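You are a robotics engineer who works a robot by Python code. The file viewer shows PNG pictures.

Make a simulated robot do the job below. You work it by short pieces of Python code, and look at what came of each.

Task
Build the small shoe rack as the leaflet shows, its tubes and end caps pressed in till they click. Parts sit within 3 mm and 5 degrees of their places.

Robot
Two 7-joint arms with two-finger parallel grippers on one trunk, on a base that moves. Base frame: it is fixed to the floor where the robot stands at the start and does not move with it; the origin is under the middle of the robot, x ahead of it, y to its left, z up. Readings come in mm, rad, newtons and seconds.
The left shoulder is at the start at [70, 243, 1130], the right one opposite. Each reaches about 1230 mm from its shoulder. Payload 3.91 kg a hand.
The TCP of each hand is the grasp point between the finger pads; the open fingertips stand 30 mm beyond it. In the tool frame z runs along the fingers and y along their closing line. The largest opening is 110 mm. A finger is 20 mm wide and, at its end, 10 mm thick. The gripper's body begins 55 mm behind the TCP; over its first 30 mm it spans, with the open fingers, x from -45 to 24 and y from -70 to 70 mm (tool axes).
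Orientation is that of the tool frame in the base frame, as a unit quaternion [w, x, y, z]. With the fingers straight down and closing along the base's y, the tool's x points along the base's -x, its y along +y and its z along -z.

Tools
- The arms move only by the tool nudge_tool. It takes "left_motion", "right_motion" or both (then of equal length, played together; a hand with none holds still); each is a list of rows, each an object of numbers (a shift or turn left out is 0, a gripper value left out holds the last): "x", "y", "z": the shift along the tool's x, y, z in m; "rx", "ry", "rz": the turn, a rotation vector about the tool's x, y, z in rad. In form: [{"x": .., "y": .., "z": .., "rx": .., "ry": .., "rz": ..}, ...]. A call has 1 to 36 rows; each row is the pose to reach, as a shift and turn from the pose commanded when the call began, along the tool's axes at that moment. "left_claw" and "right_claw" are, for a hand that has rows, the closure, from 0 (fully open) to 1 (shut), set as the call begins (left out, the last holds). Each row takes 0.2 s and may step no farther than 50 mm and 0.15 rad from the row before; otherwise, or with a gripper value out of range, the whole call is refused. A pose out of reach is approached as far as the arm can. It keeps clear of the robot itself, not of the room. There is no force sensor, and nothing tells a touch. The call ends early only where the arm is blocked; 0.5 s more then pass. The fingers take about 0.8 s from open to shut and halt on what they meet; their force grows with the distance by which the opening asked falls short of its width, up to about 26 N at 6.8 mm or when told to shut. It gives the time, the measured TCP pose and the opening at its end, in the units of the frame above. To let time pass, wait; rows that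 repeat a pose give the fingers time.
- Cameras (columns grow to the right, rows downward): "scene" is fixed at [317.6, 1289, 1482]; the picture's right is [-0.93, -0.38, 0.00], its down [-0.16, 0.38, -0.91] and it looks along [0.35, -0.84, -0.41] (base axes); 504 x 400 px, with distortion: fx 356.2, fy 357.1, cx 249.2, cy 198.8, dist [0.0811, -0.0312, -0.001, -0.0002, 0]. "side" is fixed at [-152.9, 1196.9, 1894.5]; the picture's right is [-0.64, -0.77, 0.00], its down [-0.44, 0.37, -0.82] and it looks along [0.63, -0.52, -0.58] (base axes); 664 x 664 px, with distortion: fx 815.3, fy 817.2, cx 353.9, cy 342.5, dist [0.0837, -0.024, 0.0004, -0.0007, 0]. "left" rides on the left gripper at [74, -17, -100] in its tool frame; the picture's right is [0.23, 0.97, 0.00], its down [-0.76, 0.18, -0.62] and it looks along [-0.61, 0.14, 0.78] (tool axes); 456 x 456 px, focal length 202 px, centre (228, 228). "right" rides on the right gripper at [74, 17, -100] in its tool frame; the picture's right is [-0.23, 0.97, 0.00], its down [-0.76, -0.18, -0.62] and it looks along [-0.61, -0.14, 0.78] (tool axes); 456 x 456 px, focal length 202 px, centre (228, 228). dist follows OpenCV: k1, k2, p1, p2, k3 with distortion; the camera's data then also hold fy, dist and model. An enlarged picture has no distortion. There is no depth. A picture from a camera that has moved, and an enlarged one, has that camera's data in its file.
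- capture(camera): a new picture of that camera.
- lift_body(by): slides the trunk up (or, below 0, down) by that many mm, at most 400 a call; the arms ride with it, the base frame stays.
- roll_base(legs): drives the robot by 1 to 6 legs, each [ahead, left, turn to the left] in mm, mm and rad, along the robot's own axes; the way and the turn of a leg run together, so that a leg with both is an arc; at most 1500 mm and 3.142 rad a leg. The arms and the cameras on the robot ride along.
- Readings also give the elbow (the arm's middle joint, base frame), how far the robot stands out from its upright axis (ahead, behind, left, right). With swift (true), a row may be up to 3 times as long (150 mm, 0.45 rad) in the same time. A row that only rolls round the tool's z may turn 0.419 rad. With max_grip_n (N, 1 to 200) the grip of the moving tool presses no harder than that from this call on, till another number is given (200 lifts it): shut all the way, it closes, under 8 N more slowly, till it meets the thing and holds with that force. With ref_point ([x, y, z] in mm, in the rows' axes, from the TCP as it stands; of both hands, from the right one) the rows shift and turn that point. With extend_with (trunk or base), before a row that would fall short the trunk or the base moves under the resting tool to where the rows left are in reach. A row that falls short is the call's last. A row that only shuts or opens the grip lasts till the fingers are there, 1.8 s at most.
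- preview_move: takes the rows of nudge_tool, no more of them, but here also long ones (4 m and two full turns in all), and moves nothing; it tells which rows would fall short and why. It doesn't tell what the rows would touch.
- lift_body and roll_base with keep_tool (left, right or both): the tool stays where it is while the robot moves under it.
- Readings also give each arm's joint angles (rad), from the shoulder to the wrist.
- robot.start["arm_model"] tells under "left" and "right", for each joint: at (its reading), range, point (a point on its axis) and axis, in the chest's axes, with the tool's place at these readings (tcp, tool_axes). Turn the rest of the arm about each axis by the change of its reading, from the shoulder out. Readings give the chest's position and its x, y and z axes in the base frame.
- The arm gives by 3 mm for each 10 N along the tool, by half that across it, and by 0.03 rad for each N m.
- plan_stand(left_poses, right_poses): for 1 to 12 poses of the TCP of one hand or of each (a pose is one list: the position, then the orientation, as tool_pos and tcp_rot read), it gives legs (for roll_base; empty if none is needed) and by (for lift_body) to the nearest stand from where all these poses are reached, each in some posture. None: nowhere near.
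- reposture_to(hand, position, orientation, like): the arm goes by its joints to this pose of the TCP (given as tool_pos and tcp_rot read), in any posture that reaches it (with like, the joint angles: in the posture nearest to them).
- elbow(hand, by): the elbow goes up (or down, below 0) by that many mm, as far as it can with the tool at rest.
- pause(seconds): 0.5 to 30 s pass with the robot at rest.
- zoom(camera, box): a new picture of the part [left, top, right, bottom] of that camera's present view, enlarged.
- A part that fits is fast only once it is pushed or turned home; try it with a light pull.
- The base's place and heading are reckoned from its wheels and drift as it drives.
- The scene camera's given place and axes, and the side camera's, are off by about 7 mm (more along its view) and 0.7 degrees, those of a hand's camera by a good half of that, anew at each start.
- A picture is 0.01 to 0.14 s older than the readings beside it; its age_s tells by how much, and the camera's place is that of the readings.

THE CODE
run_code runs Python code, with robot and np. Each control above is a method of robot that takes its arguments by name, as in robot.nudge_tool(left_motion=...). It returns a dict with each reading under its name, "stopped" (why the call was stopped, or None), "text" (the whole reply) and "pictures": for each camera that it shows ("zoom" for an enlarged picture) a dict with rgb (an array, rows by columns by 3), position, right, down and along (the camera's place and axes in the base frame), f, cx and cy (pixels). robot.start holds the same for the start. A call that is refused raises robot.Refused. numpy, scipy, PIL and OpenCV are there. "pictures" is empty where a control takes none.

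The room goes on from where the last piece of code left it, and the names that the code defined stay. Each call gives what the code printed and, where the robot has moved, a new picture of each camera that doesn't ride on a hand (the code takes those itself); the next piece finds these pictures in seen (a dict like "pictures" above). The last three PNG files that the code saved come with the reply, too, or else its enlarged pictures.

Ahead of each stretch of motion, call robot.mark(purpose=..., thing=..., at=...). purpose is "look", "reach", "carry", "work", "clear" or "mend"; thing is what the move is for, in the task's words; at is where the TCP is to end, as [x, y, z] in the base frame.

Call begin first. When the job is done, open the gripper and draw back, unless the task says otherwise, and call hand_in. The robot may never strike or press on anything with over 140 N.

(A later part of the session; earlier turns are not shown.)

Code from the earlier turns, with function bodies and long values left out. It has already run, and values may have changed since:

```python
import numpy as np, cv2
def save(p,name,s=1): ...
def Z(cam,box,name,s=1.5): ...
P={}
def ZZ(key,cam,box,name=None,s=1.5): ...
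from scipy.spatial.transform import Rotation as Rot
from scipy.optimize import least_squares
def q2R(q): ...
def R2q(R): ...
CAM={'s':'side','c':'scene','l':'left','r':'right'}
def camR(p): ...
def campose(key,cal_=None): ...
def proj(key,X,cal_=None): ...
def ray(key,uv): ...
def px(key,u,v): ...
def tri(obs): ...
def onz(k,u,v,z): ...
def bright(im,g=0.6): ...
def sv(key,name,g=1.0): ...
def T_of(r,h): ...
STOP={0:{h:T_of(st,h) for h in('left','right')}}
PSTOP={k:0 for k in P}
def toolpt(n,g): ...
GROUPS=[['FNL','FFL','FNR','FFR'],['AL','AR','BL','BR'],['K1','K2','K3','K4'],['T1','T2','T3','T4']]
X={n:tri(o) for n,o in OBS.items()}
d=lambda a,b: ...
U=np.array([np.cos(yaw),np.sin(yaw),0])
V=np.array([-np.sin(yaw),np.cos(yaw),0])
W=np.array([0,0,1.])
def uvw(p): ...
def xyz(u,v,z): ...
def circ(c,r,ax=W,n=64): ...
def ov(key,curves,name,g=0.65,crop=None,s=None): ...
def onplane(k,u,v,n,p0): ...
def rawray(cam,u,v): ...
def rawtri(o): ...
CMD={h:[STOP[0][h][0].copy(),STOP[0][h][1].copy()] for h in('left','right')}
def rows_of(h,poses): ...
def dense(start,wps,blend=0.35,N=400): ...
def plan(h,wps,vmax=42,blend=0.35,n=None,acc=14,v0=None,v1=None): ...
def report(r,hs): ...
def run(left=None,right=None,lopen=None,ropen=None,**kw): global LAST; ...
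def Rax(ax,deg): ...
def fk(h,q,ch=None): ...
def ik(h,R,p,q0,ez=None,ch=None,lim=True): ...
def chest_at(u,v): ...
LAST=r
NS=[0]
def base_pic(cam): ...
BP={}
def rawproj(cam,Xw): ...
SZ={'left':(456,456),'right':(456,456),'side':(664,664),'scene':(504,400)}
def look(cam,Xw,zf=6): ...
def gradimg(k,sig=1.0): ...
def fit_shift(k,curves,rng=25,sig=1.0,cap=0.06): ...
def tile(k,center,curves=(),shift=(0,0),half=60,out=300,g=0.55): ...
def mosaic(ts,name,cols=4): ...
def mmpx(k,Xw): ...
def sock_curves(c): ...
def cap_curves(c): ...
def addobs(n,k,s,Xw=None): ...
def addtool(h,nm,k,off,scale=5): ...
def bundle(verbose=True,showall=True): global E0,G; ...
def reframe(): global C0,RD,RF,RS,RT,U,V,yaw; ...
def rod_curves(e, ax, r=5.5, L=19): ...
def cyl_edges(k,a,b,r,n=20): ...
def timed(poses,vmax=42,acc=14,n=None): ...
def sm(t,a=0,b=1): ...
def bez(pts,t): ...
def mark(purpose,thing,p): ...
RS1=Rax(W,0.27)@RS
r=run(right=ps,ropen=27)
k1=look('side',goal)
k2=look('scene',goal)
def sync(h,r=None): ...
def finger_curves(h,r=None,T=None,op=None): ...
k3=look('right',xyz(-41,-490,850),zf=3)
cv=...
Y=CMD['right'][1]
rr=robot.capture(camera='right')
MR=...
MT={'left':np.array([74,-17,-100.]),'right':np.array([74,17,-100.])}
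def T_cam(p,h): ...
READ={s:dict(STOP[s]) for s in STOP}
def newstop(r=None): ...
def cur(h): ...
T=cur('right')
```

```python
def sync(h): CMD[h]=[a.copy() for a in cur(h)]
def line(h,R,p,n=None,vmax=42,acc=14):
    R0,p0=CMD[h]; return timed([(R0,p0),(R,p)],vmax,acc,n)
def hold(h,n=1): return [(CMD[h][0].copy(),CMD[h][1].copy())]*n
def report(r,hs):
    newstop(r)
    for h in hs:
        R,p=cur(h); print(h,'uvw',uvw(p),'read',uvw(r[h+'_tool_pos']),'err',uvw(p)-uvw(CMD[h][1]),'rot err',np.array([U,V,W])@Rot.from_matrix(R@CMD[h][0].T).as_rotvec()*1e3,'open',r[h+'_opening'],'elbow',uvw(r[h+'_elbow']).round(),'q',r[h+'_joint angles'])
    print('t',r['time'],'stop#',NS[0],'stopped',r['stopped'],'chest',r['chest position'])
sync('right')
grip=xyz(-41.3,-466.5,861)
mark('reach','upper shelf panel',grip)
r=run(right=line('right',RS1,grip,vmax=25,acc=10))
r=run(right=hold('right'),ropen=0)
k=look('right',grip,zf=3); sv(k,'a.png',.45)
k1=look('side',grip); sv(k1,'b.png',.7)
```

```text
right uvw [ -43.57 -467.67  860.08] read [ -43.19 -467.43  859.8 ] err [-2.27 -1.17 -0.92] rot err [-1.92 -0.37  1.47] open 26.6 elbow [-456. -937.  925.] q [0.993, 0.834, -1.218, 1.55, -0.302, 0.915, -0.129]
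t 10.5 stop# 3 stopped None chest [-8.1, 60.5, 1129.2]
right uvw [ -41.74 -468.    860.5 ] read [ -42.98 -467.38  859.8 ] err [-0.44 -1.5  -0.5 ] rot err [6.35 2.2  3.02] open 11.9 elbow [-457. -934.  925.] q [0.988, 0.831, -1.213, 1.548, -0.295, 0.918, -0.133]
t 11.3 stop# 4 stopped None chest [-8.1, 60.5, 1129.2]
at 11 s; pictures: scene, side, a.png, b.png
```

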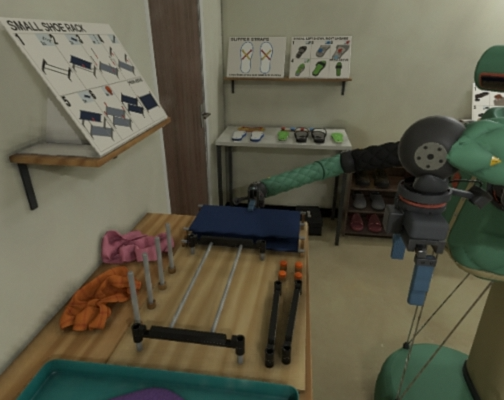

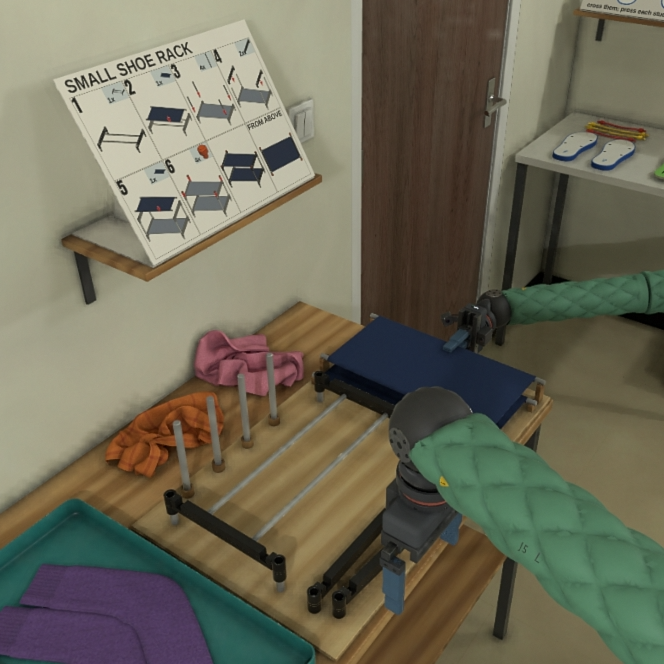

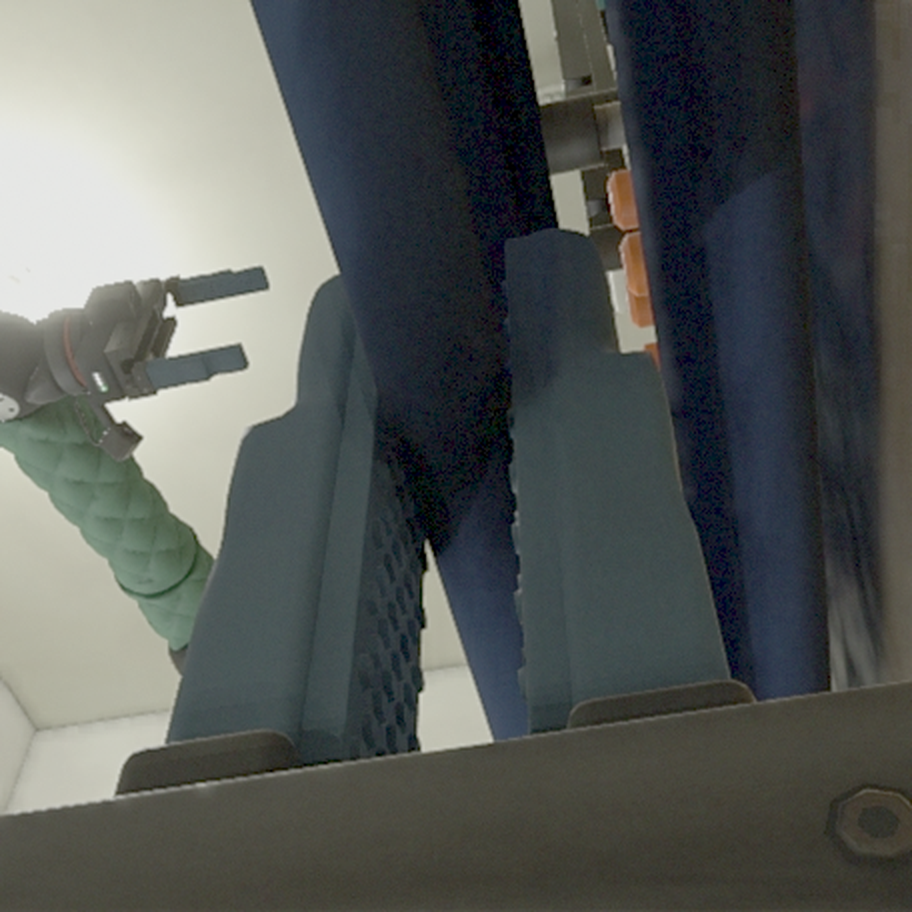

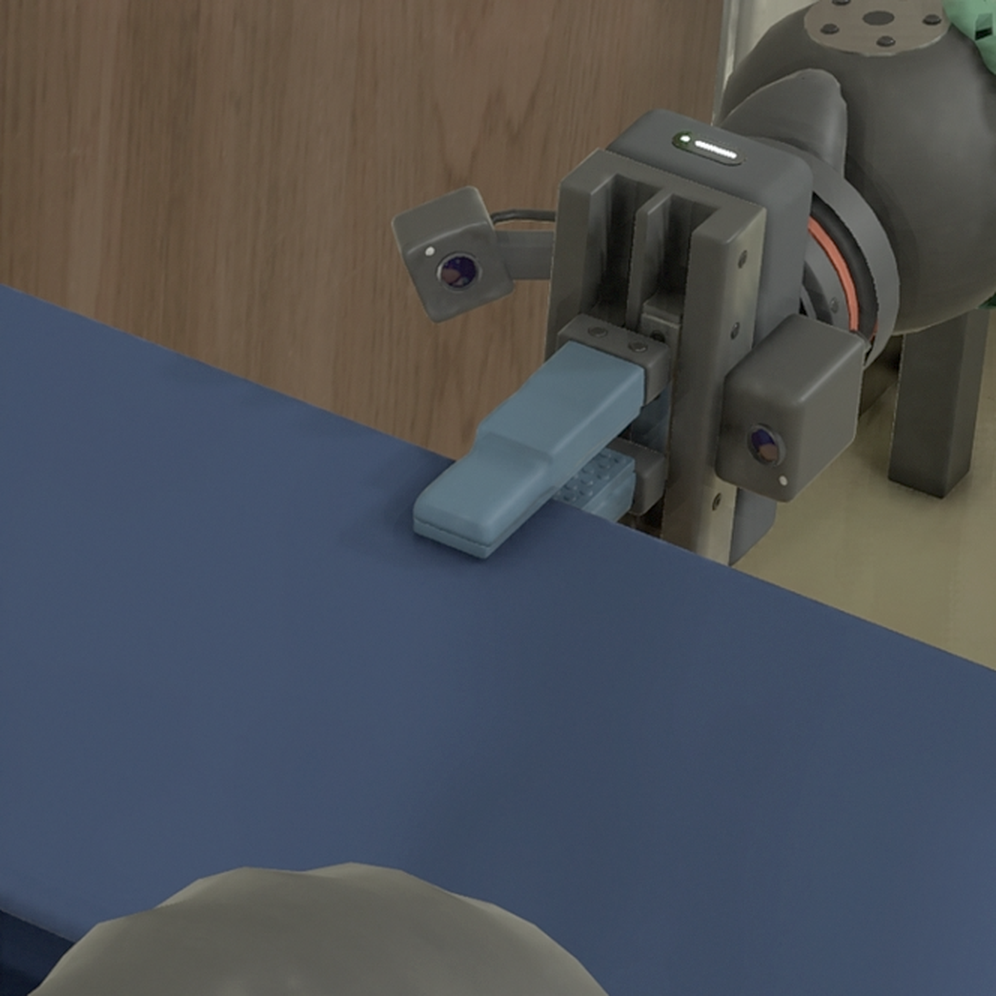

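```python
mark('carry','upper shelf panel',xyz(-93.5,0,915))
r=run(right=line('right',RS1,CMD['right'][1]+45*W,vmax=15,acc=6))
k1=look('side',xyz(-42,-375,890),zf=2.5); sv(k1,'a.png',.7)
k2=look('scene',xyz(-42,-375,890),zf=3.5); sv(k2,'b.png',.7)
```

```text
right uvw [ -41.72 -467.42  905.65] read [ -42.49 -467.92  906.4 ] err [-0.42 -0.92 -0.35] rot err [4.07 1.91 0.56] open 11.9 elbow [-458. -942.  945.] q [1.033, 0.852, -1.206, 1.59, -0.302, 0.897, -0.068]
t 12.8 stop# 5 stopped None chest [-8.0, 60.5, 1129.2]
at 13 s; pictures: scene, side, a.png, b.png
```

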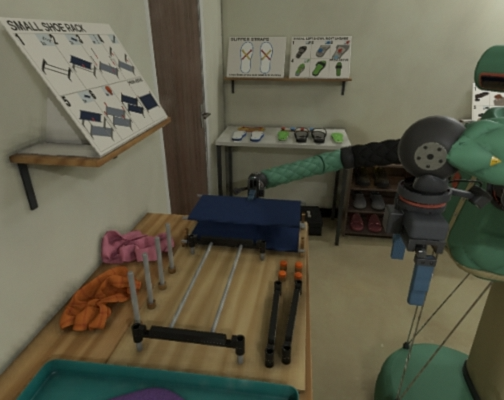

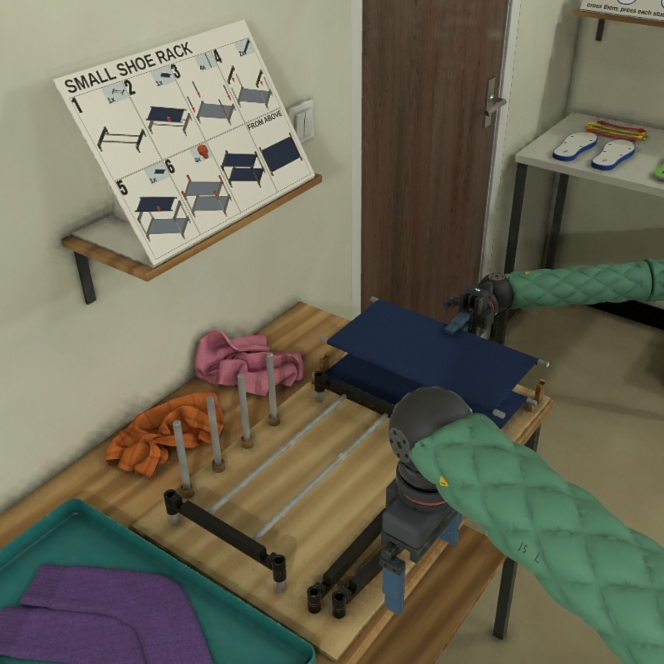

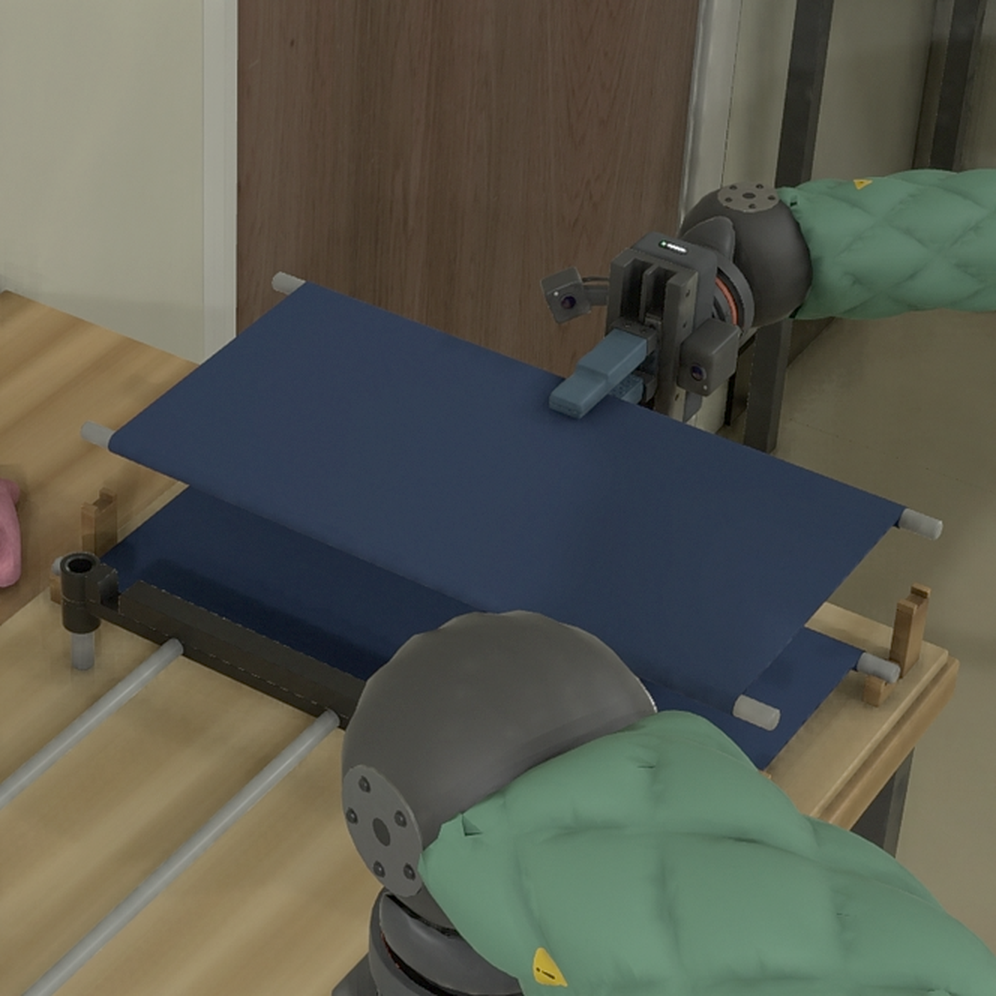

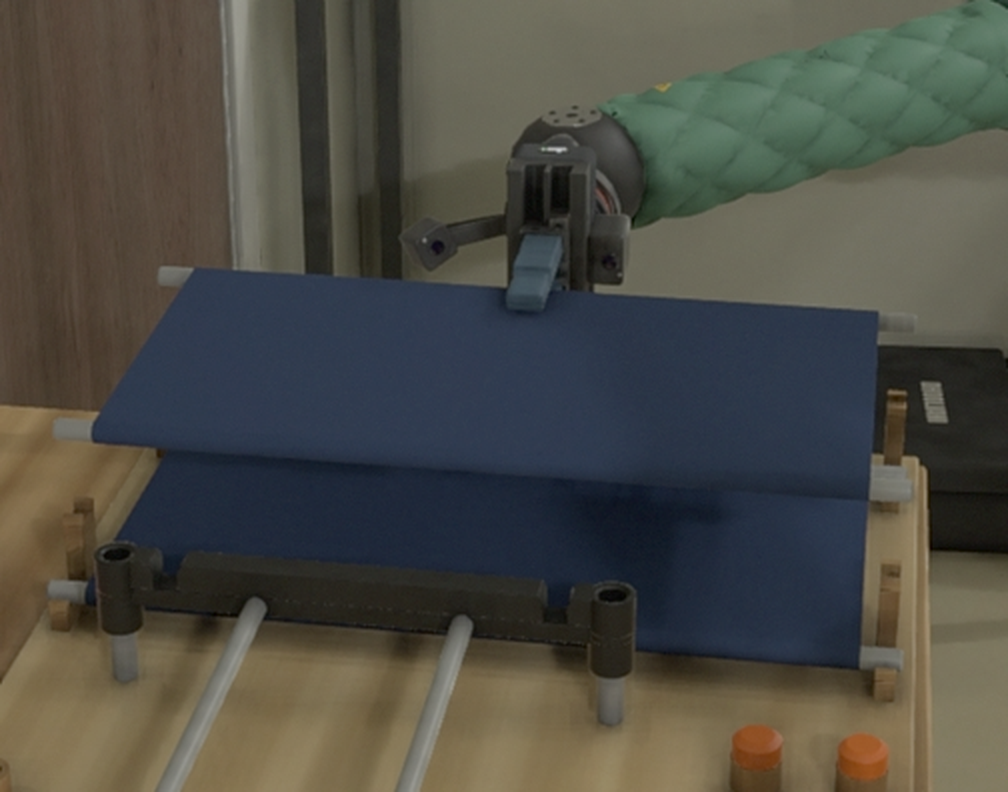

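```python
SL,SB,RR=214.5,93.5,5.15
def end_curves(k,E,inw,L=18): return [circ(E+.5*inw,RR,inw)]+cyl_edges(k,E+inw,E+L*inw,RR)
def meas_shelf(R,c,cams=('side','scene'),rng=12,skip=(),name='a.png'):
    """R: columns = along rods, across, up; c centre"""
    ts=[];ob=[]
    for sa in(1,-1):
        for sb in(1,-1):
            l=np.array([sa*SL,sb*SB,0]); E=c+R@l
            for cam in cams:
                uv=rawproj(cam,E)
                if not(8<uv[0]<SZ[cam][0]-8 and 8<uv[1]<SZ[cam][1]-8): continue
                k=look(cam,E); cv=end_curves(k,E,-sa*R[:,0]); s,v=fit_shift(k,cv,rng=rng)
                ob.append((l,k,proj(k,E)+s,v)); ts.append(tile(k,E-sa*8*R[:,0],cv,s,half=24/mmpx(k,E),out=250)); print(k,l,s*mmpx(k,E),round(v,2))
    mosaic(ts,name); return ob
def fit_rigid(ob,R,c,skip=()):
    ob=[o for o in ob if o[1] not in skip]
    def f(x):
        R_=Rot.from_rotvec(x[3:]*1e-3).as_matrix()@R
        return np.concatenate([(proj(k,c+x[:3]+R_@l)-uv)*mmpx(k,c+R@l) for l,k,uv,v in ob]+[x*0.002])
    s=least_squares(f,np.zeros(6),loss='soft_l1',f_scale=0.4); print('res',s.fun[:-6].round(1))
    return Rot.from_rotvec(s.x[3:]*1e-3).as_matrix()@R,c+s.x[:3]
Rsh=np.array([U,V,W]).T; csh=xyz(-41.3,-373.6,905)
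ob=meas_shelf(Rsh,csh)
Rsh,csh=fit_rigid(ob,Rsh,csh)
for sa in(1,-1):
    for sb in(1,-1): print(uvw(csh+Rsh@[sa*SL,sb*SB,0]))
```

```text
s140 [214.5  93.5   0. ] [-1.15  1.75] 0.58
c141 [214.5  93.5   0. ] [-0.29  2.05] 0.63
s142 [214.5 -93.5   0. ] [-1.65 -0.45] 0.69
c143 [214.5 -93.5   0. ] [-2.59  0.4 ] 0.72
s144 [-214.5   93.5    0. ] [0.15 0.95] 0.81
c145 [-214.5   93.5    0. ] [ 6.97 -4.85] 0.8
s146 [-214.5  -93.5    0. ] [-0.   -1.52] 0.75
c147 [-214.5  -93.5    0. ] [-2.04  5.54] 0.58
res [ 0.2  0.1 -0.1 -0.2 -0.7  0.4  0.4 -0.1  0.8 -0.4 -7.   5.7 -0.6  0.4  0.3 -6. ]
[ 173.06 -278.36  903.84]
[ 174.9  -465.34  905.38]
[-255.91 -282.57  902.66]
[-254.08 -469.56  904.2 ]
at 13 s; pictures: a.png
```

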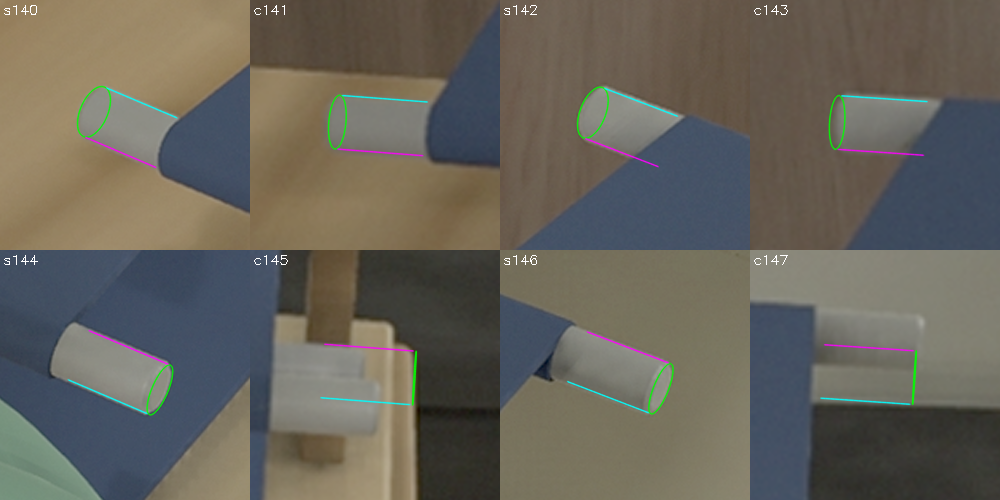

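```python
Rsh,csh=fit_rigid(ob,Rsh,csh,skip=('c145','c147'))
reframe()
Rc,pc=CMD['right']; HR=Rc.T@Rsh; Hc=Rc.T@(csh-pc); print(Hc)
def tcp_for(Rs,cs): R=Rs@HR.T; return R,cs-R@Hc
RSHF=np.array([-V,U,W]).T      # shelf as it lies in the rack
def shelf_tilted(th,zfar,du=0,dv=0,dyaw=0):
    R=Rax(W,dyaw)@Rax(V,th)@RSHF; return R,xyz(93.5+du,dv,zfar)-R[:,1]*SB
Re,ce=shelf_tilted(11,897)
D=[];DSH=[]
yaw0=Rot.from_matrix(Rsh@np.array([U,V,W])).as_rotvec()
for t in np.linspace(0,1,100):
    R=Rax(V,11*sm(t,.6,1))@Rax(W,-90*sm(t,-0.1,.92)+90*sm(0,-.1,.92)*(1-t))@Rot.from_rotvec(yaw0*(1-t)).as_matrix()@np.array([U,V,W]).T
    c=bez([csh,xyz(-45,-350,965),xyz(-70,-100,950),xyz(-40,0,950),ce],t)
    D.append(tcp_for(R,c)); DSH.append((R,c))
mind=1e9;minz=1e9
for R,c in DSH:
    for n in GROUPS[3]:
        l=(X[n]-c); l[2]=0; l=l@R; mind=min(mind,np.linalg.norm(np.maximum(np.abs(l[:2])-[SL,SB+6],0))-6.5)
    minz=min(minz,min((c+R@[a*SL,b*SB,0])[2] for a in(1,-1) for b in(1,-1)))
print('clearance to tubes',mind,'min z',minz)
ps=timed(D,vmax=38,acc=10); print(len(ps))
q=np.array(LAST['right_joint angles'])
for i,(R,p) in enumerate(ps):
    q,e,pts=ik('right',R,p,q,980)
    if i%3==0 or i==len(ps)-1: print(uvw(p),q,round(e,1),uvw(pts[5]),uvw(pts[3]))
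print(robot.preview_move(right_motion=rows_of('right',ps))['text'])
```

```text
res [ 0.3  0.1 -0.2  0.1 -0.3  0.1  0.7 -0.4  0.2 -0.2 -0.7  0.2]
[ 1.53  2.2  92.24]
clearance to tubes 41.10029784172784 min z 896.9999999999999
18
[ -43.22 -464.85  910.33] [ 1.14  0.87 -1.37  1.59 -0.17  0.85 -0.16] 0.0 [ -45.55 -654.76  910.24] [-443.68 -950.07  979.99]
[ -70.2  -410.95  936.92] [ 1.13  0.9  -1.36  1.81 -0.15  0.43 -0.16] 0.0 [-117.18 -594.96  936.46] [-456.1  -960.79  980.  ]
[-104.85 -308.5   948.72] [ 1.18  0.8  -1.47  2.03 -0.48 -0.27  0.17] 0.0 [-213.96 -463.94  947.87] [-414.15 -921.63  980.06]
[-126.56 -201.12  950.33] [ 1.26  0.54 -1.6   2.07 -0.36 -0.94  0.05] 0.0 [-282.49 -309.53  949.15] [-330.84 -806.84  980.  ]
[-130.79  -91.78  946.72] [ 1.29  0.21 -1.66  1.91 -0.3  -1.46  0.05] 0.0 [-314.33 -140.58  947.65] [-274.99 -638.59  980.  ]
[-104.42   -4.59  942.85] [ 1.29 -0.03 -1.6   1.64 -0.13 -1.68  0.01] 0.0 [-292.14   -5.3   971.72] [-272.14 -505.44  980.  ]
[-88.63   1.73 933.52] [ 1.29 -0.05 -1.6   1.6  -0.1  -1.65  0.02] 0.0 [-275.49    2.19  967.46] [-272.96 -498.26  980.  ]
every row is in reach
at 13 s; pictures: scene, side
```

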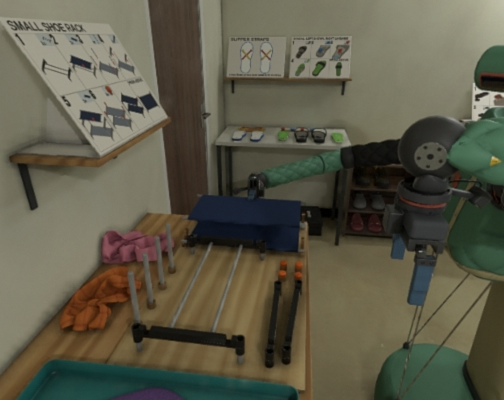

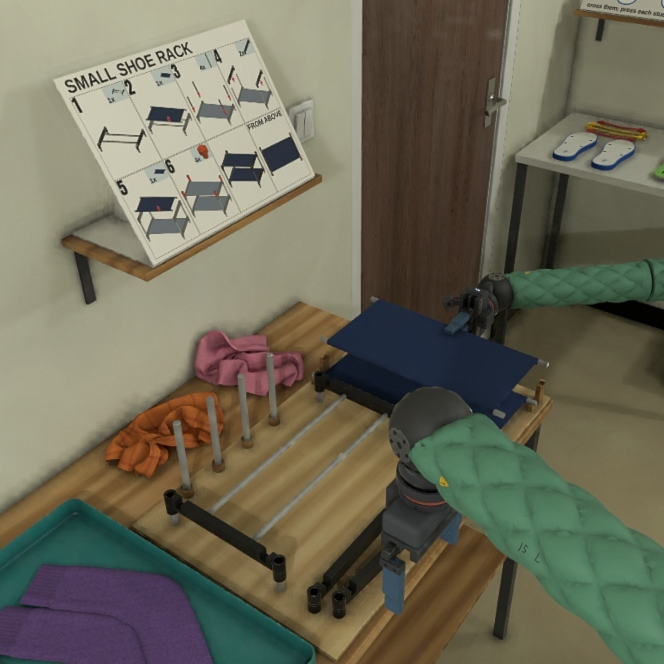

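```python
def sim(h,ps,q):
    q=np.array(q,float); out=[]
    for R,p in ps:
        q,e,pts=ik(h,R,p,q,None); out.append((q,e,uvw(pts[3]),uvw(pts[5])))
    return out
for o in sim('right',ps,LAST['right_joint angles'])[::2]: print(*o)
```

```text
[ 1.04  0.85 -1.21  1.59 -0.31  0.87 -0.06] 3.140245874988717e-05 [-453.01 -943.42  945.43] [ -45.55 -654.76  910.24]
[ 1.03  0.87 -1.21  1.72 -0.32  0.65 -0.03] 0.00022662464128965718 [-462.99 -953.58  948.82] [ -84.49 -626.61  928.34]
[ 1.05  0.87 -1.27  1.9  -0.36  0.22  0.01] 0.0004007595324077275 [-458.09 -950.81  951.8 ] [-151.94 -554.87  942.12]
[ 1.11  0.79 -1.39  2.03 -0.33 -0.25 -0.02] 0.0004179403336879665 [-422.11 -919.14  956.1 ] [-213.96 -463.94  947.88]
[ 1.11  0.63 -1.42  2.08 -0.31 -0.69 -0.09] 0.00030722391745468776 [-376.9  -850.22  931.06] [-263.24 -363.04  949.44]
[ 1.08  0.43 -1.42  2.04 -0.36 -1.07 -0.15] 0.00025496330993294317 [-340.06 -750.25  894.08] [-297.73 -254.38  948.19]
[ 1.05  0.2  -1.42  1.91 -0.43 -1.37 -0.2 ] 0.0002085952614366379 [-321.26 -634.72  867.69] [-314.33 -140.58  947.65]
[ 1.05  0.   -1.38  1.72 -0.41 -1.58 -0.23] 0.00015843385421695317 [-318.83 -524.39  864.24] [-305.87  -34.06  964.37]
[ 1.05 -0.07 -1.35  1.61 -0.35 -1.6  -0.24] 4.1214627648767455e-05 [-321.43 -486.73  867.52] [-279.74    1.44  970.32]
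at 13 s; pictures: none, as the robot has not moved
```

```python
mark('carry','upper shelf panel',ps[-1][1])
r=robot.elbow(hand='right',by=140); LAST=r; report(r,['right'])
for o in sim('right',ps,LAST['right_joint angles'])[::3]: print(*o)
print(robot.preview_move(right_motion=rows_of('right',ps))['text'])
```

```text
right uvw [ -41.61 -468.33  905.47] read [ -42.48 -468.8   906.3 ] err [-0.37 -1.14 -0.53] rot err [4.26 2.   0.62] open 11.9 elbow [-409. -949. 1096.] q [1.513, 0.86, -1.901, 1.592, 0.278, 0.892, -0.494]
t 14.8 stop# 6 stopped None chest [-7.8, 61.0, 1126.8]
[ 1.51  0.85 -1.9   1.59  0.29  0.87 -0.5 ] 2.646863403262049e-05 [-409.63 -945.21 1093.72] [ -45.55 -654.76  910.25]
[ 1.43  0.9  -1.76  1.81  0.42  0.46 -0.63] 0.00048324792822060256 [-429.84 -961.7  1071.86] [-117.18 -594.96  936.47]
[ 0.9   0.74 -1.12  2.03  0.28 -0.25 -0.75] 0.0008347252946062 [-449.8  -899.99  878.33] [-213.96 -463.94  947.89]
[ 0.68  0.38 -0.97  2.07 -0.17 -0.78 -0.69] 0.0003444287170141288 [-449.77 -734.92  745.01] [-282.49 -309.54  949.16]
[ 0.62  0.04 -1.    1.91 -0.6  -1.13 -0.64] 0.00025498278497014244 [-457.45 -552.32  701.46] [-314.33 -140.58  947.65]
[ 0.66 -0.22 -0.99  1.64 -0.74 -1.37 -0.62] 0.00010340421383832735 [-453.88 -413.17  730.69] [-292.13   -5.3   971.73]
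every row is in reach
at 15 s; pictures: scene, side
```

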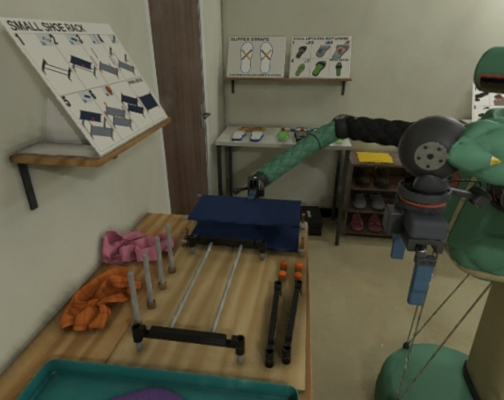

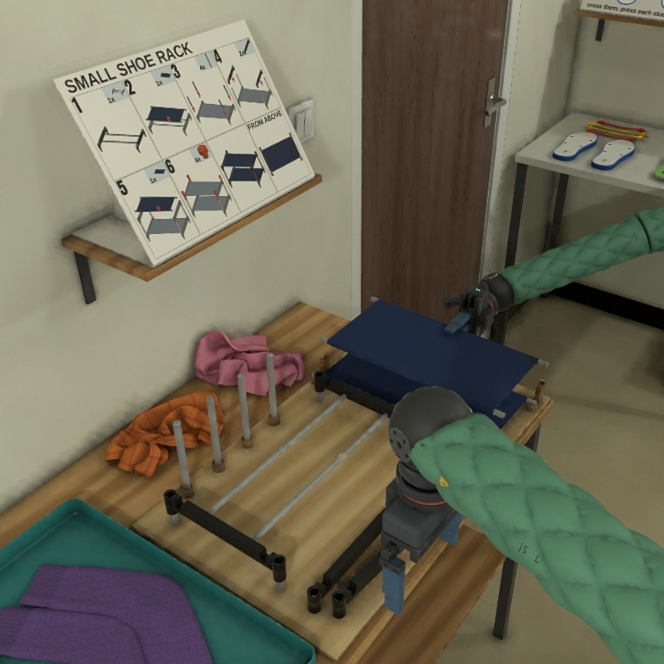

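```python
def swing(th_mid):
    D=[];DSH=[]
    for t in np.linspace(0,1,100):
        th=th_mid*sm(t,0,.33)+(11-th_mid)*sm(t,.5,1)
        R=Rax(W,-90*sm(t,-0.1,.92)+90*sm(0,-.1,.92)*(1-t))@Rax(U,-th)@Rot.from_rotvec(yaw0*(1-t)).as_matrix()@np.array([U,V,W]).T
        c=bez([csh,xyz(-45,-355,1000),xyz(-65,-100,950),xyz(-35,0,955),ce],t)
        D.append(tcp_for(R,c)); DSH.append((R,c))
    mind=1e9;zs=[]
    for R,c in DSH:
        for n in GROUPS[3]:
            l=(X[n]-c); l[2]=0; l=l@R; mind=min(mind,np.linalg.norm(np.maximum(np.abs(l[:2])-[SL,SB+6],0))-6.5)
        zs.append(min((c+R@[a*SL,b*SB,0])[2] for a in(1,-1) for b in(1,-1)))
    print('clearance to tubes',mind,'low z',np.array(zs)[::9])
    return timed(D,vmax=38,acc=10)
for th in(11,14):
    ps=swing(th); print(len(ps))
    for o in sim('right',ps,LAST['right_joint angles'])[::2]: print(o[0],o[2],o[3])
print(robot.preview_move(right_motion=rows_of('right',ps))['text'])
```

```text
clearance to tubes 41.10029784172784 low z [902.36 927.52 937.92 940.9  942.61 941.74 938.29 933.17 926.81 919.13 909.54 897.  ]
18
[ 1.51  0.85 -1.9   1.59  0.28  0.88 -0.49] [-409.25 -944.93 1094.72] [ -44.16 -655.68  911.34]
[ 1.56  0.89 -1.89  1.72  0.31  0.66 -0.48] [-422.25 -958.52 1112.  ] [ -78.8  -632.33  950.05]
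[ 1.57  0.89 -1.83  1.91  0.36  0.22 -0.49] [-422.84 -959.35 1120.63] [-141.19 -564.45  996.86]
[ 1.39  0.82 -1.58  2.05  0.28 -0.27 -0.42] [-400.29 -930.54 1057.65] [-202.33 -472.68 1015.58]
[ 1.27  0.65 -1.46  2.1   0.1  -0.72 -0.3 ] [-357.38 -859.49  997.74] [-252.76 -370.25 1015.07]
[ 1.22  0.44 -1.45  2.07 -0.02 -1.12 -0.23] [-314.09 -757.3   960.39] [-288.14 -259.92 1010.92]
[ 1.2   0.22 -1.45  1.94 -0.12 -1.44 -0.18] [-289.46 -640.47  937.71] [-305.63 -144.48 1003.64]
[ 1.18  0.01 -1.46  1.73 -0.2  -1.64 -0.14] [-287.45 -531.88  928.87] [-300.01  -35.27  990.82]
[ 1.17 -0.05 -1.47  1.61 -0.22 -1.64 -0.11] [-292.25 -496.88  925.06] [-279.29    1.4   971.57]
clearance to tubes 41.10029784172784 low z [902.36 926.63 935.17 936.48 937.8  936.93 933.6  929.25 924.09 917.68 909.13 897.  ]
18
[ 1.51  0.85 -1.9   1.59  0.28  0.88 -0.49] [-409.28 -944.96 1094.83] [ -44.21 -655.66  911.49]
[ 1.57  0.89 -1.9   1.72  0.3   0.66 -0.47] [-421.84 -958.29 1115.76] [ -78.35 -632.5   953.11]
[ 1.64  0.88 -1.9   1.91  0.34  0.23 -0.44] [-420.15 -956.73 1141.99] [-137.81 -566.34 1006.11]
[ 1.52  0.82 -1.71  2.04  0.3  -0.25 -0.36] [-393.35 -929.3  1105.29] [-197.74 -474.73 1029.85]
[ 1.4   0.66 -1.59  2.1   0.15 -0.72 -0.22] [-346.11 -862.44 1054.21] [-248.79 -372.01 1029.58]
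[ 1.36  0.45 -1.56  2.07  0.07 -1.12 -0.14] [-297.88 -761.67 1024.03] [-284.71 -261.24 1025.21]
[ 1.33  0.22 -1.56  1.94 -0.   -1.45 -0.07] [-270.2  -644.77 1001.54] [-303.25 -145.43 1014.8 ]
[ 1.3   0.02 -1.57  1.73 -0.07 -1.66 -0.02] [-267.87 -535.17  986.96] [-299.18  -35.61  995.46]
[ 1.29 -0.05 -1.59  1.61 -0.1  -1.66  0.01] [-273.11 -499.13  979.12] [-279.32    1.38  971.75]
every row is in reach
at 15 s; pictures: scene, side
```

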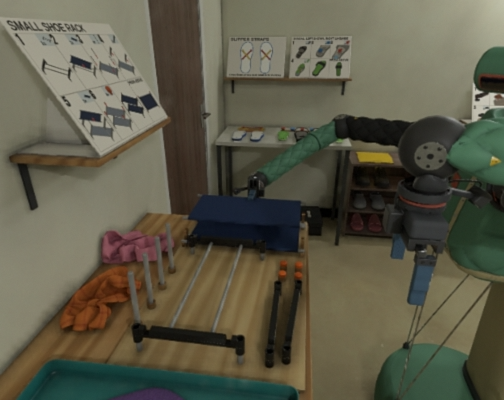

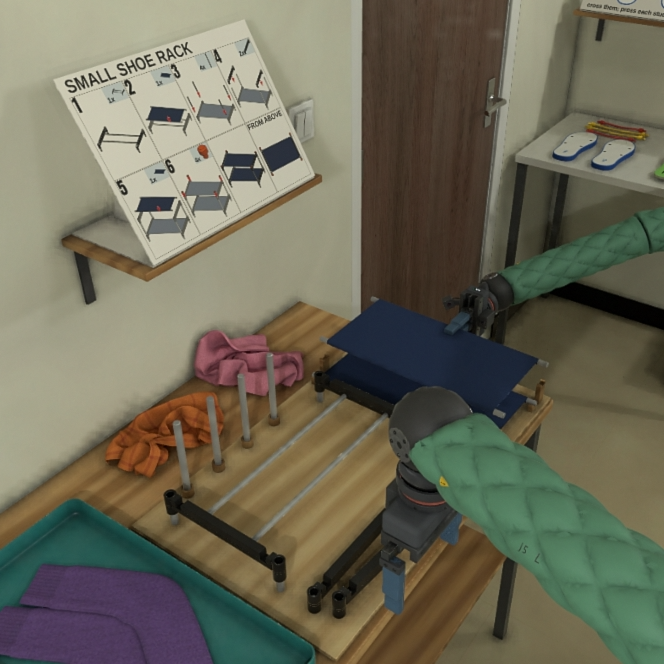

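```python
ps=swing(16); S=sim('right',ps,LAST['right_joint angles']); print(S[9][2],S[-1][2])
mark('carry','shelf panel (step 2)',ps[-1][1])
r=run(right=ps[:10])
S=sim('right',ps[10:],LAST['right_joint angles']); print([o[2] for o in S[::2]],S[-1][2])
if r['right_elbow'][2]>1030 and not r['stopped']:
    r=run(right=ps[10:])
    ob=meas_shelf(Re,ce,cams=('side','scene','left'),rng=10)
```

```text
clearance to tubes 41.10029784172784 low z [902.36 926.03 933.34 933.53 934.62 933.75 930.5  926.65 922.27 916.72 908.85 897.  ]
[-328.33 -840.88 1083.96] [-264.87 -496.26 1012.71]
right uvw [-114.45 -228.88  986.36] read [-116.11 -229.51  986.7 ] err [ 1.7   0.62 -0.82] rot err [ 1.44  0.98 -9.17] open 11.8 elbow [-332. -850. 1071.] q [1.442, 0.621, -1.607, 2.117, 0.18, -0.824, -0.195]
t 17.3 stop# 7 stopped None chest [-7.3, 63.7, 1130.2]
[array([-306.8 , -794.24, 1054.16]), array([-272.01, -686.2 , 1031.62]), array([-260.9 , -574.62, 1013.54]), array([-266.47, -503.98, 1001.95]), array([-268.48, -497.51,  996.87])] [-268.48 -497.51  996.87]
right uvw [-88.19   1.96 934.46] read [-88.04   1.98 936.1 ] err [0.45 0.23 0.94] rot err [ 6.01 -0.07  1.4 ] open 11.8 elbow [-269. -506.  997.] q [1.323, -0.038, -1.616, 1.623, -0.073, -1.662, 0.052]
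t 19.8 stop# 8 stopped None chest [-8.3, 65.3, 1130.0]
s148 [214.5  93.5   0. ] [-0.67  0.07] 0.58
c149 [214.5  93.5   0. ] [-3.55  5.82] 0.81
l150 [214.5  93.5   0. ] [3.97 4.2 ] 0.58
s151 [214.5 -93.5   0. ] [-3.43 -2.09] 0.8
c152 [214.5 -93.5   0. ] [-4.29 -0.21] 0.86
s153 [-214.5   93.5    0. ] [-1.64  3.01] 0.77
c154 [-214.5   93.5    0. ] [-0.7   2.99] 0.82
l155 [-214.5   93.5    0. ] [-4.32 -3.14] 0.08
s156 [-214.5  -93.5    0. ] [-1.77 -2.78] 0.66
c157 [-214.5  -93.5    0. ] [-1.35 -3.23] 0.67
l158 [-214.5  -93.5    0. ] [-3.96  3.96] 0.17
at 20 s; pictures: scene, side, a.png
```

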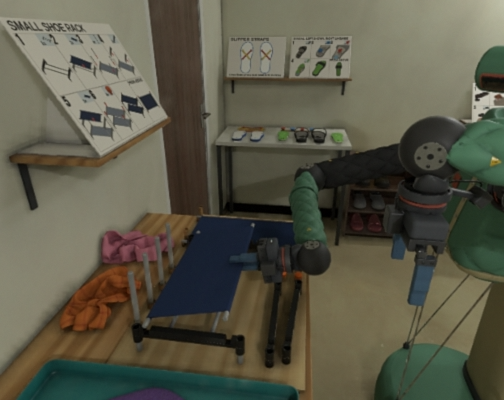

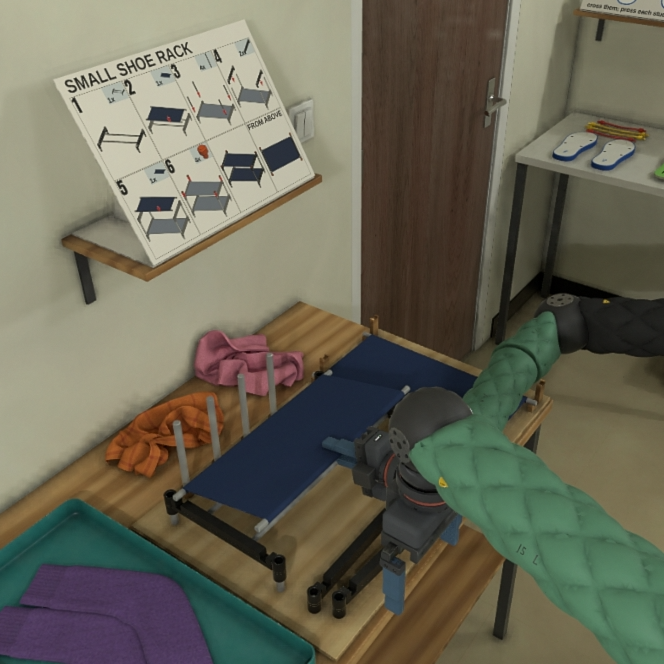

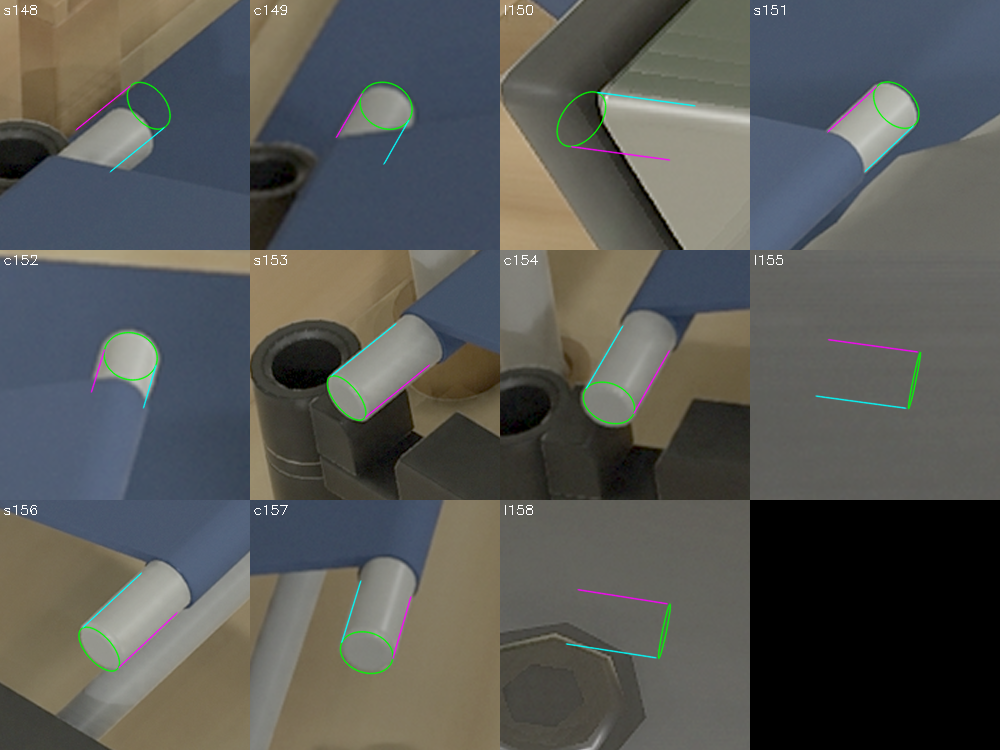

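```python
Rs2,cs2=fit_rigid(ob,Re,ce,skip=('s148','l150','l155','l158'))
def show_shelf(R,c):
    for sa in(1,-1):
        for sb in(1,-1): print(uvw(c+R@[sa*SL,sb*SB,0]))
show_shelf(Rs2,cs2)
print('tilt',np.degrees(np.arcsin(-Rs2[2,1])))
for n in GROUPS[0]: print(n,uvw(X[n]))
for a,b in [(('c8',336,431),('s2',91,268)),(('c8',426,443),('s2',144,303))]: print(uvw(tri([a,b])))
```

```text
res [ 0.2 -0.  -0.7  0.4 -0.1 -0.3  0.1 -0.2  0.   0.1  0.1 -0.2  0.1  0.2]
[  96.46 -211.77  891.63]
[ -85.81 -213.53  933.42]
[ 93.19 217.2  895.52]
[-89.07 215.43 937.3 ]
tilt 12.912020899182325
FNL [-119.31  204.26  880.1 ]
FFL [119.51 204.91 880.01]
FNR [-119.52 -204.6   880.01]
FFR [ 119.32 -204.57  879.97]
[-87.26 212.45 866.15]
[-99.34 212.3  865.6 ]
at 20 s; pictures: none, as the robot has not moved
```

```python
Rc,pc=CMD['right']; HR=Rc.T@Rs2; Hc=Rc.T@(cs2-pc)
wp=[tcp_for(*shelf_tilted(12,z)) for z in(890,870.5)]
D=[tuple(CMD['right'])]+wp
ps=timed(D[:2],n=2)+timed(D[1:],vmax=7,acc=4)
mark('carry','shelf panel (step 2)',ps[-1][1])
r=run(right=ps)
Re,ce=shelf_tilted(12,871)
ob=meas_shelf(Re,ce,rng=6)
Rs3,cs3=fit_rigid(ob,Re,ce); show_shelf(Rs3,cs3)
```

```text
right uvw [-91.02   0.27 908.62] read [-91.64  -0.82 909.9 ] err [-0.45 -0.5   1.11] rot err [ 6.13 -1.95  1.27] open 11.8 elbow [-271. -501.  984.] q [1.299, -0.04, -1.644, 1.611, -0.112, -1.667, 0.07]
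t 21.7 stop# 9 stopped None chest [-8.3, 65.2, 1130.0]
s159 [214.5  93.5   0. ] [ 0.67 -1.08] 0.54
c160 [214.5  93.5   0. ] [-0.28 -0.73] 0.79
s161 [214.5 -93.5   0. ] [-2.17 -2.1 ] 0.29
c162 [214.5 -93.5   0. ] [ 0.81 -0.54] 0.87
s163 [-214.5   93.5    0. ] [ 1.25 -1.74] 0.77
c164 [-214.5   93.5    0. ] [ 0.22 -2.29] 0.81
s165 [-214.5  -93.5    0. ] [ 1.02 -1.18] 0.67
c166 [-214.5  -93.5    0. ] [ 0.82 -2.4 ] 0.7
res [-0.3  0.1  0.2 -0.2  2.8  1.2 -0.9 -0.3 -0.4 -0.   0.3  0.2  0.2 -0.6 -0.2  0.2]
[  93.88 -215.64  871.38]
[ -89.1  -216.05  909.93]
[ 93.2  213.36 872.74]
[-89.79 212.94 911.29]
at 22 s; pictures: scene, side, a.png
```

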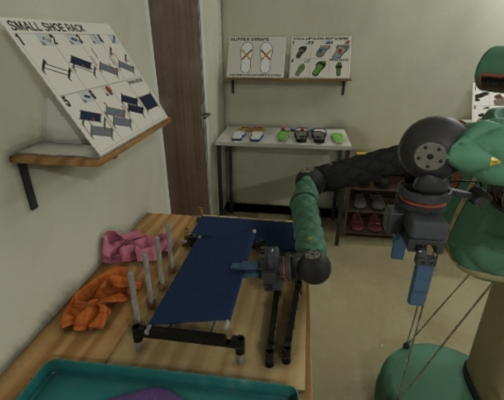

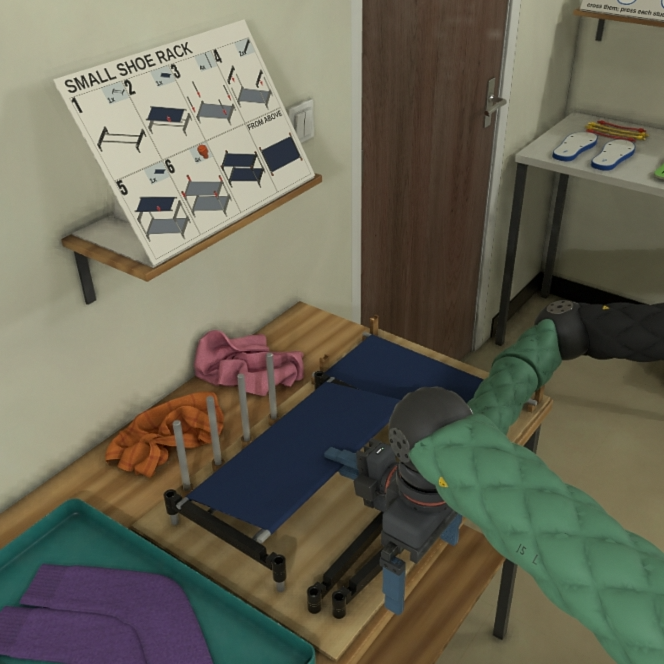

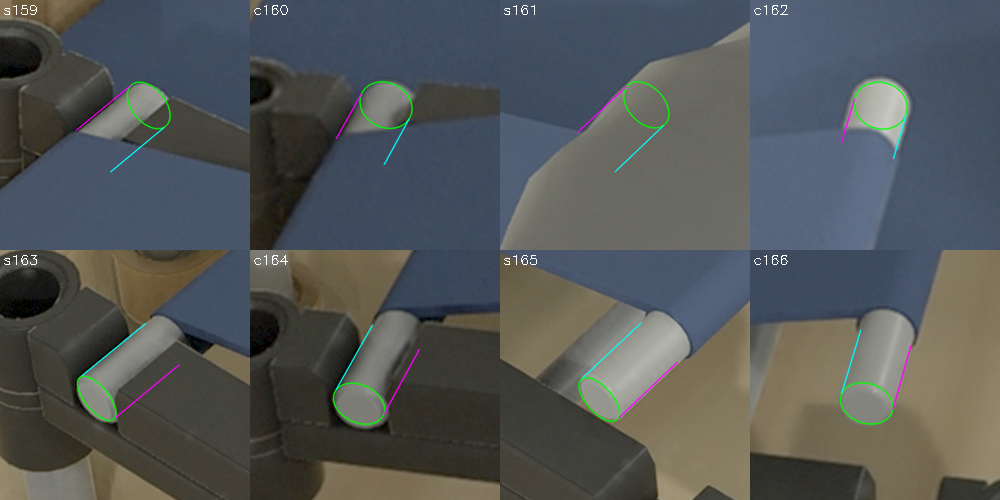

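```python
R,p=CMD['right']
r=run(right=line('right',R,p+1.4*V-4*W,n=2))
r=run(right=hold('right'),ropen=92)
Re,ce=shelf_tilted(0,871)
ob=meas_shelf(Re,ce,rng=6)
Rs3,cs3=fit_rigid(ob,Re,ce); show_shelf(Rs3,cs3)
k=look('scene',xyz(-120,0,880),zf=5); sv(k,'b.png',.6)
```

```text
right uvw [-91.13   1.03 905.64] read [-90.13   1.47 906.1 ] err [-0.56 -1.14  2.13] rot err [  5.65 -10.38  -0.98] open 11.9 elbow [-275. -498.  983.] q [1.3, -0.044, -1.658, 1.602, -0.119, -1.665, 0.082]
t 22.5 stop# 10 stopped None chest [-9.5, 65.0, 1131.3]
right uvw [-91.59   1.38 905.64] read [-91.13   0.8  906.4 ] err [-1.02 -0.79  2.13] rot err [ 2.63 -1.75  0.49] open 92.1 elbow [-275. -498.  983.] q [1.299, -0.044, -1.655, 1.602, -0.112, -1.665, 0.077]
t 23.8 stop# 11 stopped None chest [-9.2, 65.2, 1131.3]
s167 [214.5  93.5   0. ] [-0.5  -0.34] 0.57
c168 [214.5  93.5   0. ] [-0.5 -0.5] 0.8
s169 [214.5 -93.5   0. ] [ 0.8 -0.8] 0.06
c170 [214.5 -93.5   0. ] [0.71 0.99] 0.88
s171 [-214.5   93.5    0. ] [ 0.03 -0.66] 0.76
c172 [-214.5   93.5    0. ] [-0.45 -0.86] 0.84
s173 [-214.5  -93.5    0. ] [ 0.18 -0.42] 0.75
c174 [-214.5  -93.5    0. ] [ 0.22 -0.91] 0.93
res [ 0.3 -0.1  0.3  0.1 -0.9  0.6 -0.8 -1.2 -0.1 -0.1  0.5 -0.  -0.  -0.1  0.   0.2]
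[  93.6  -214.34  871.56]
[ -93.4  -214.5   871.19]
[ 93.23 214.66 872.37]
[-93.77 214.5  872.01]
at 24 s; pictures: scene, side, a.png, b.png
```

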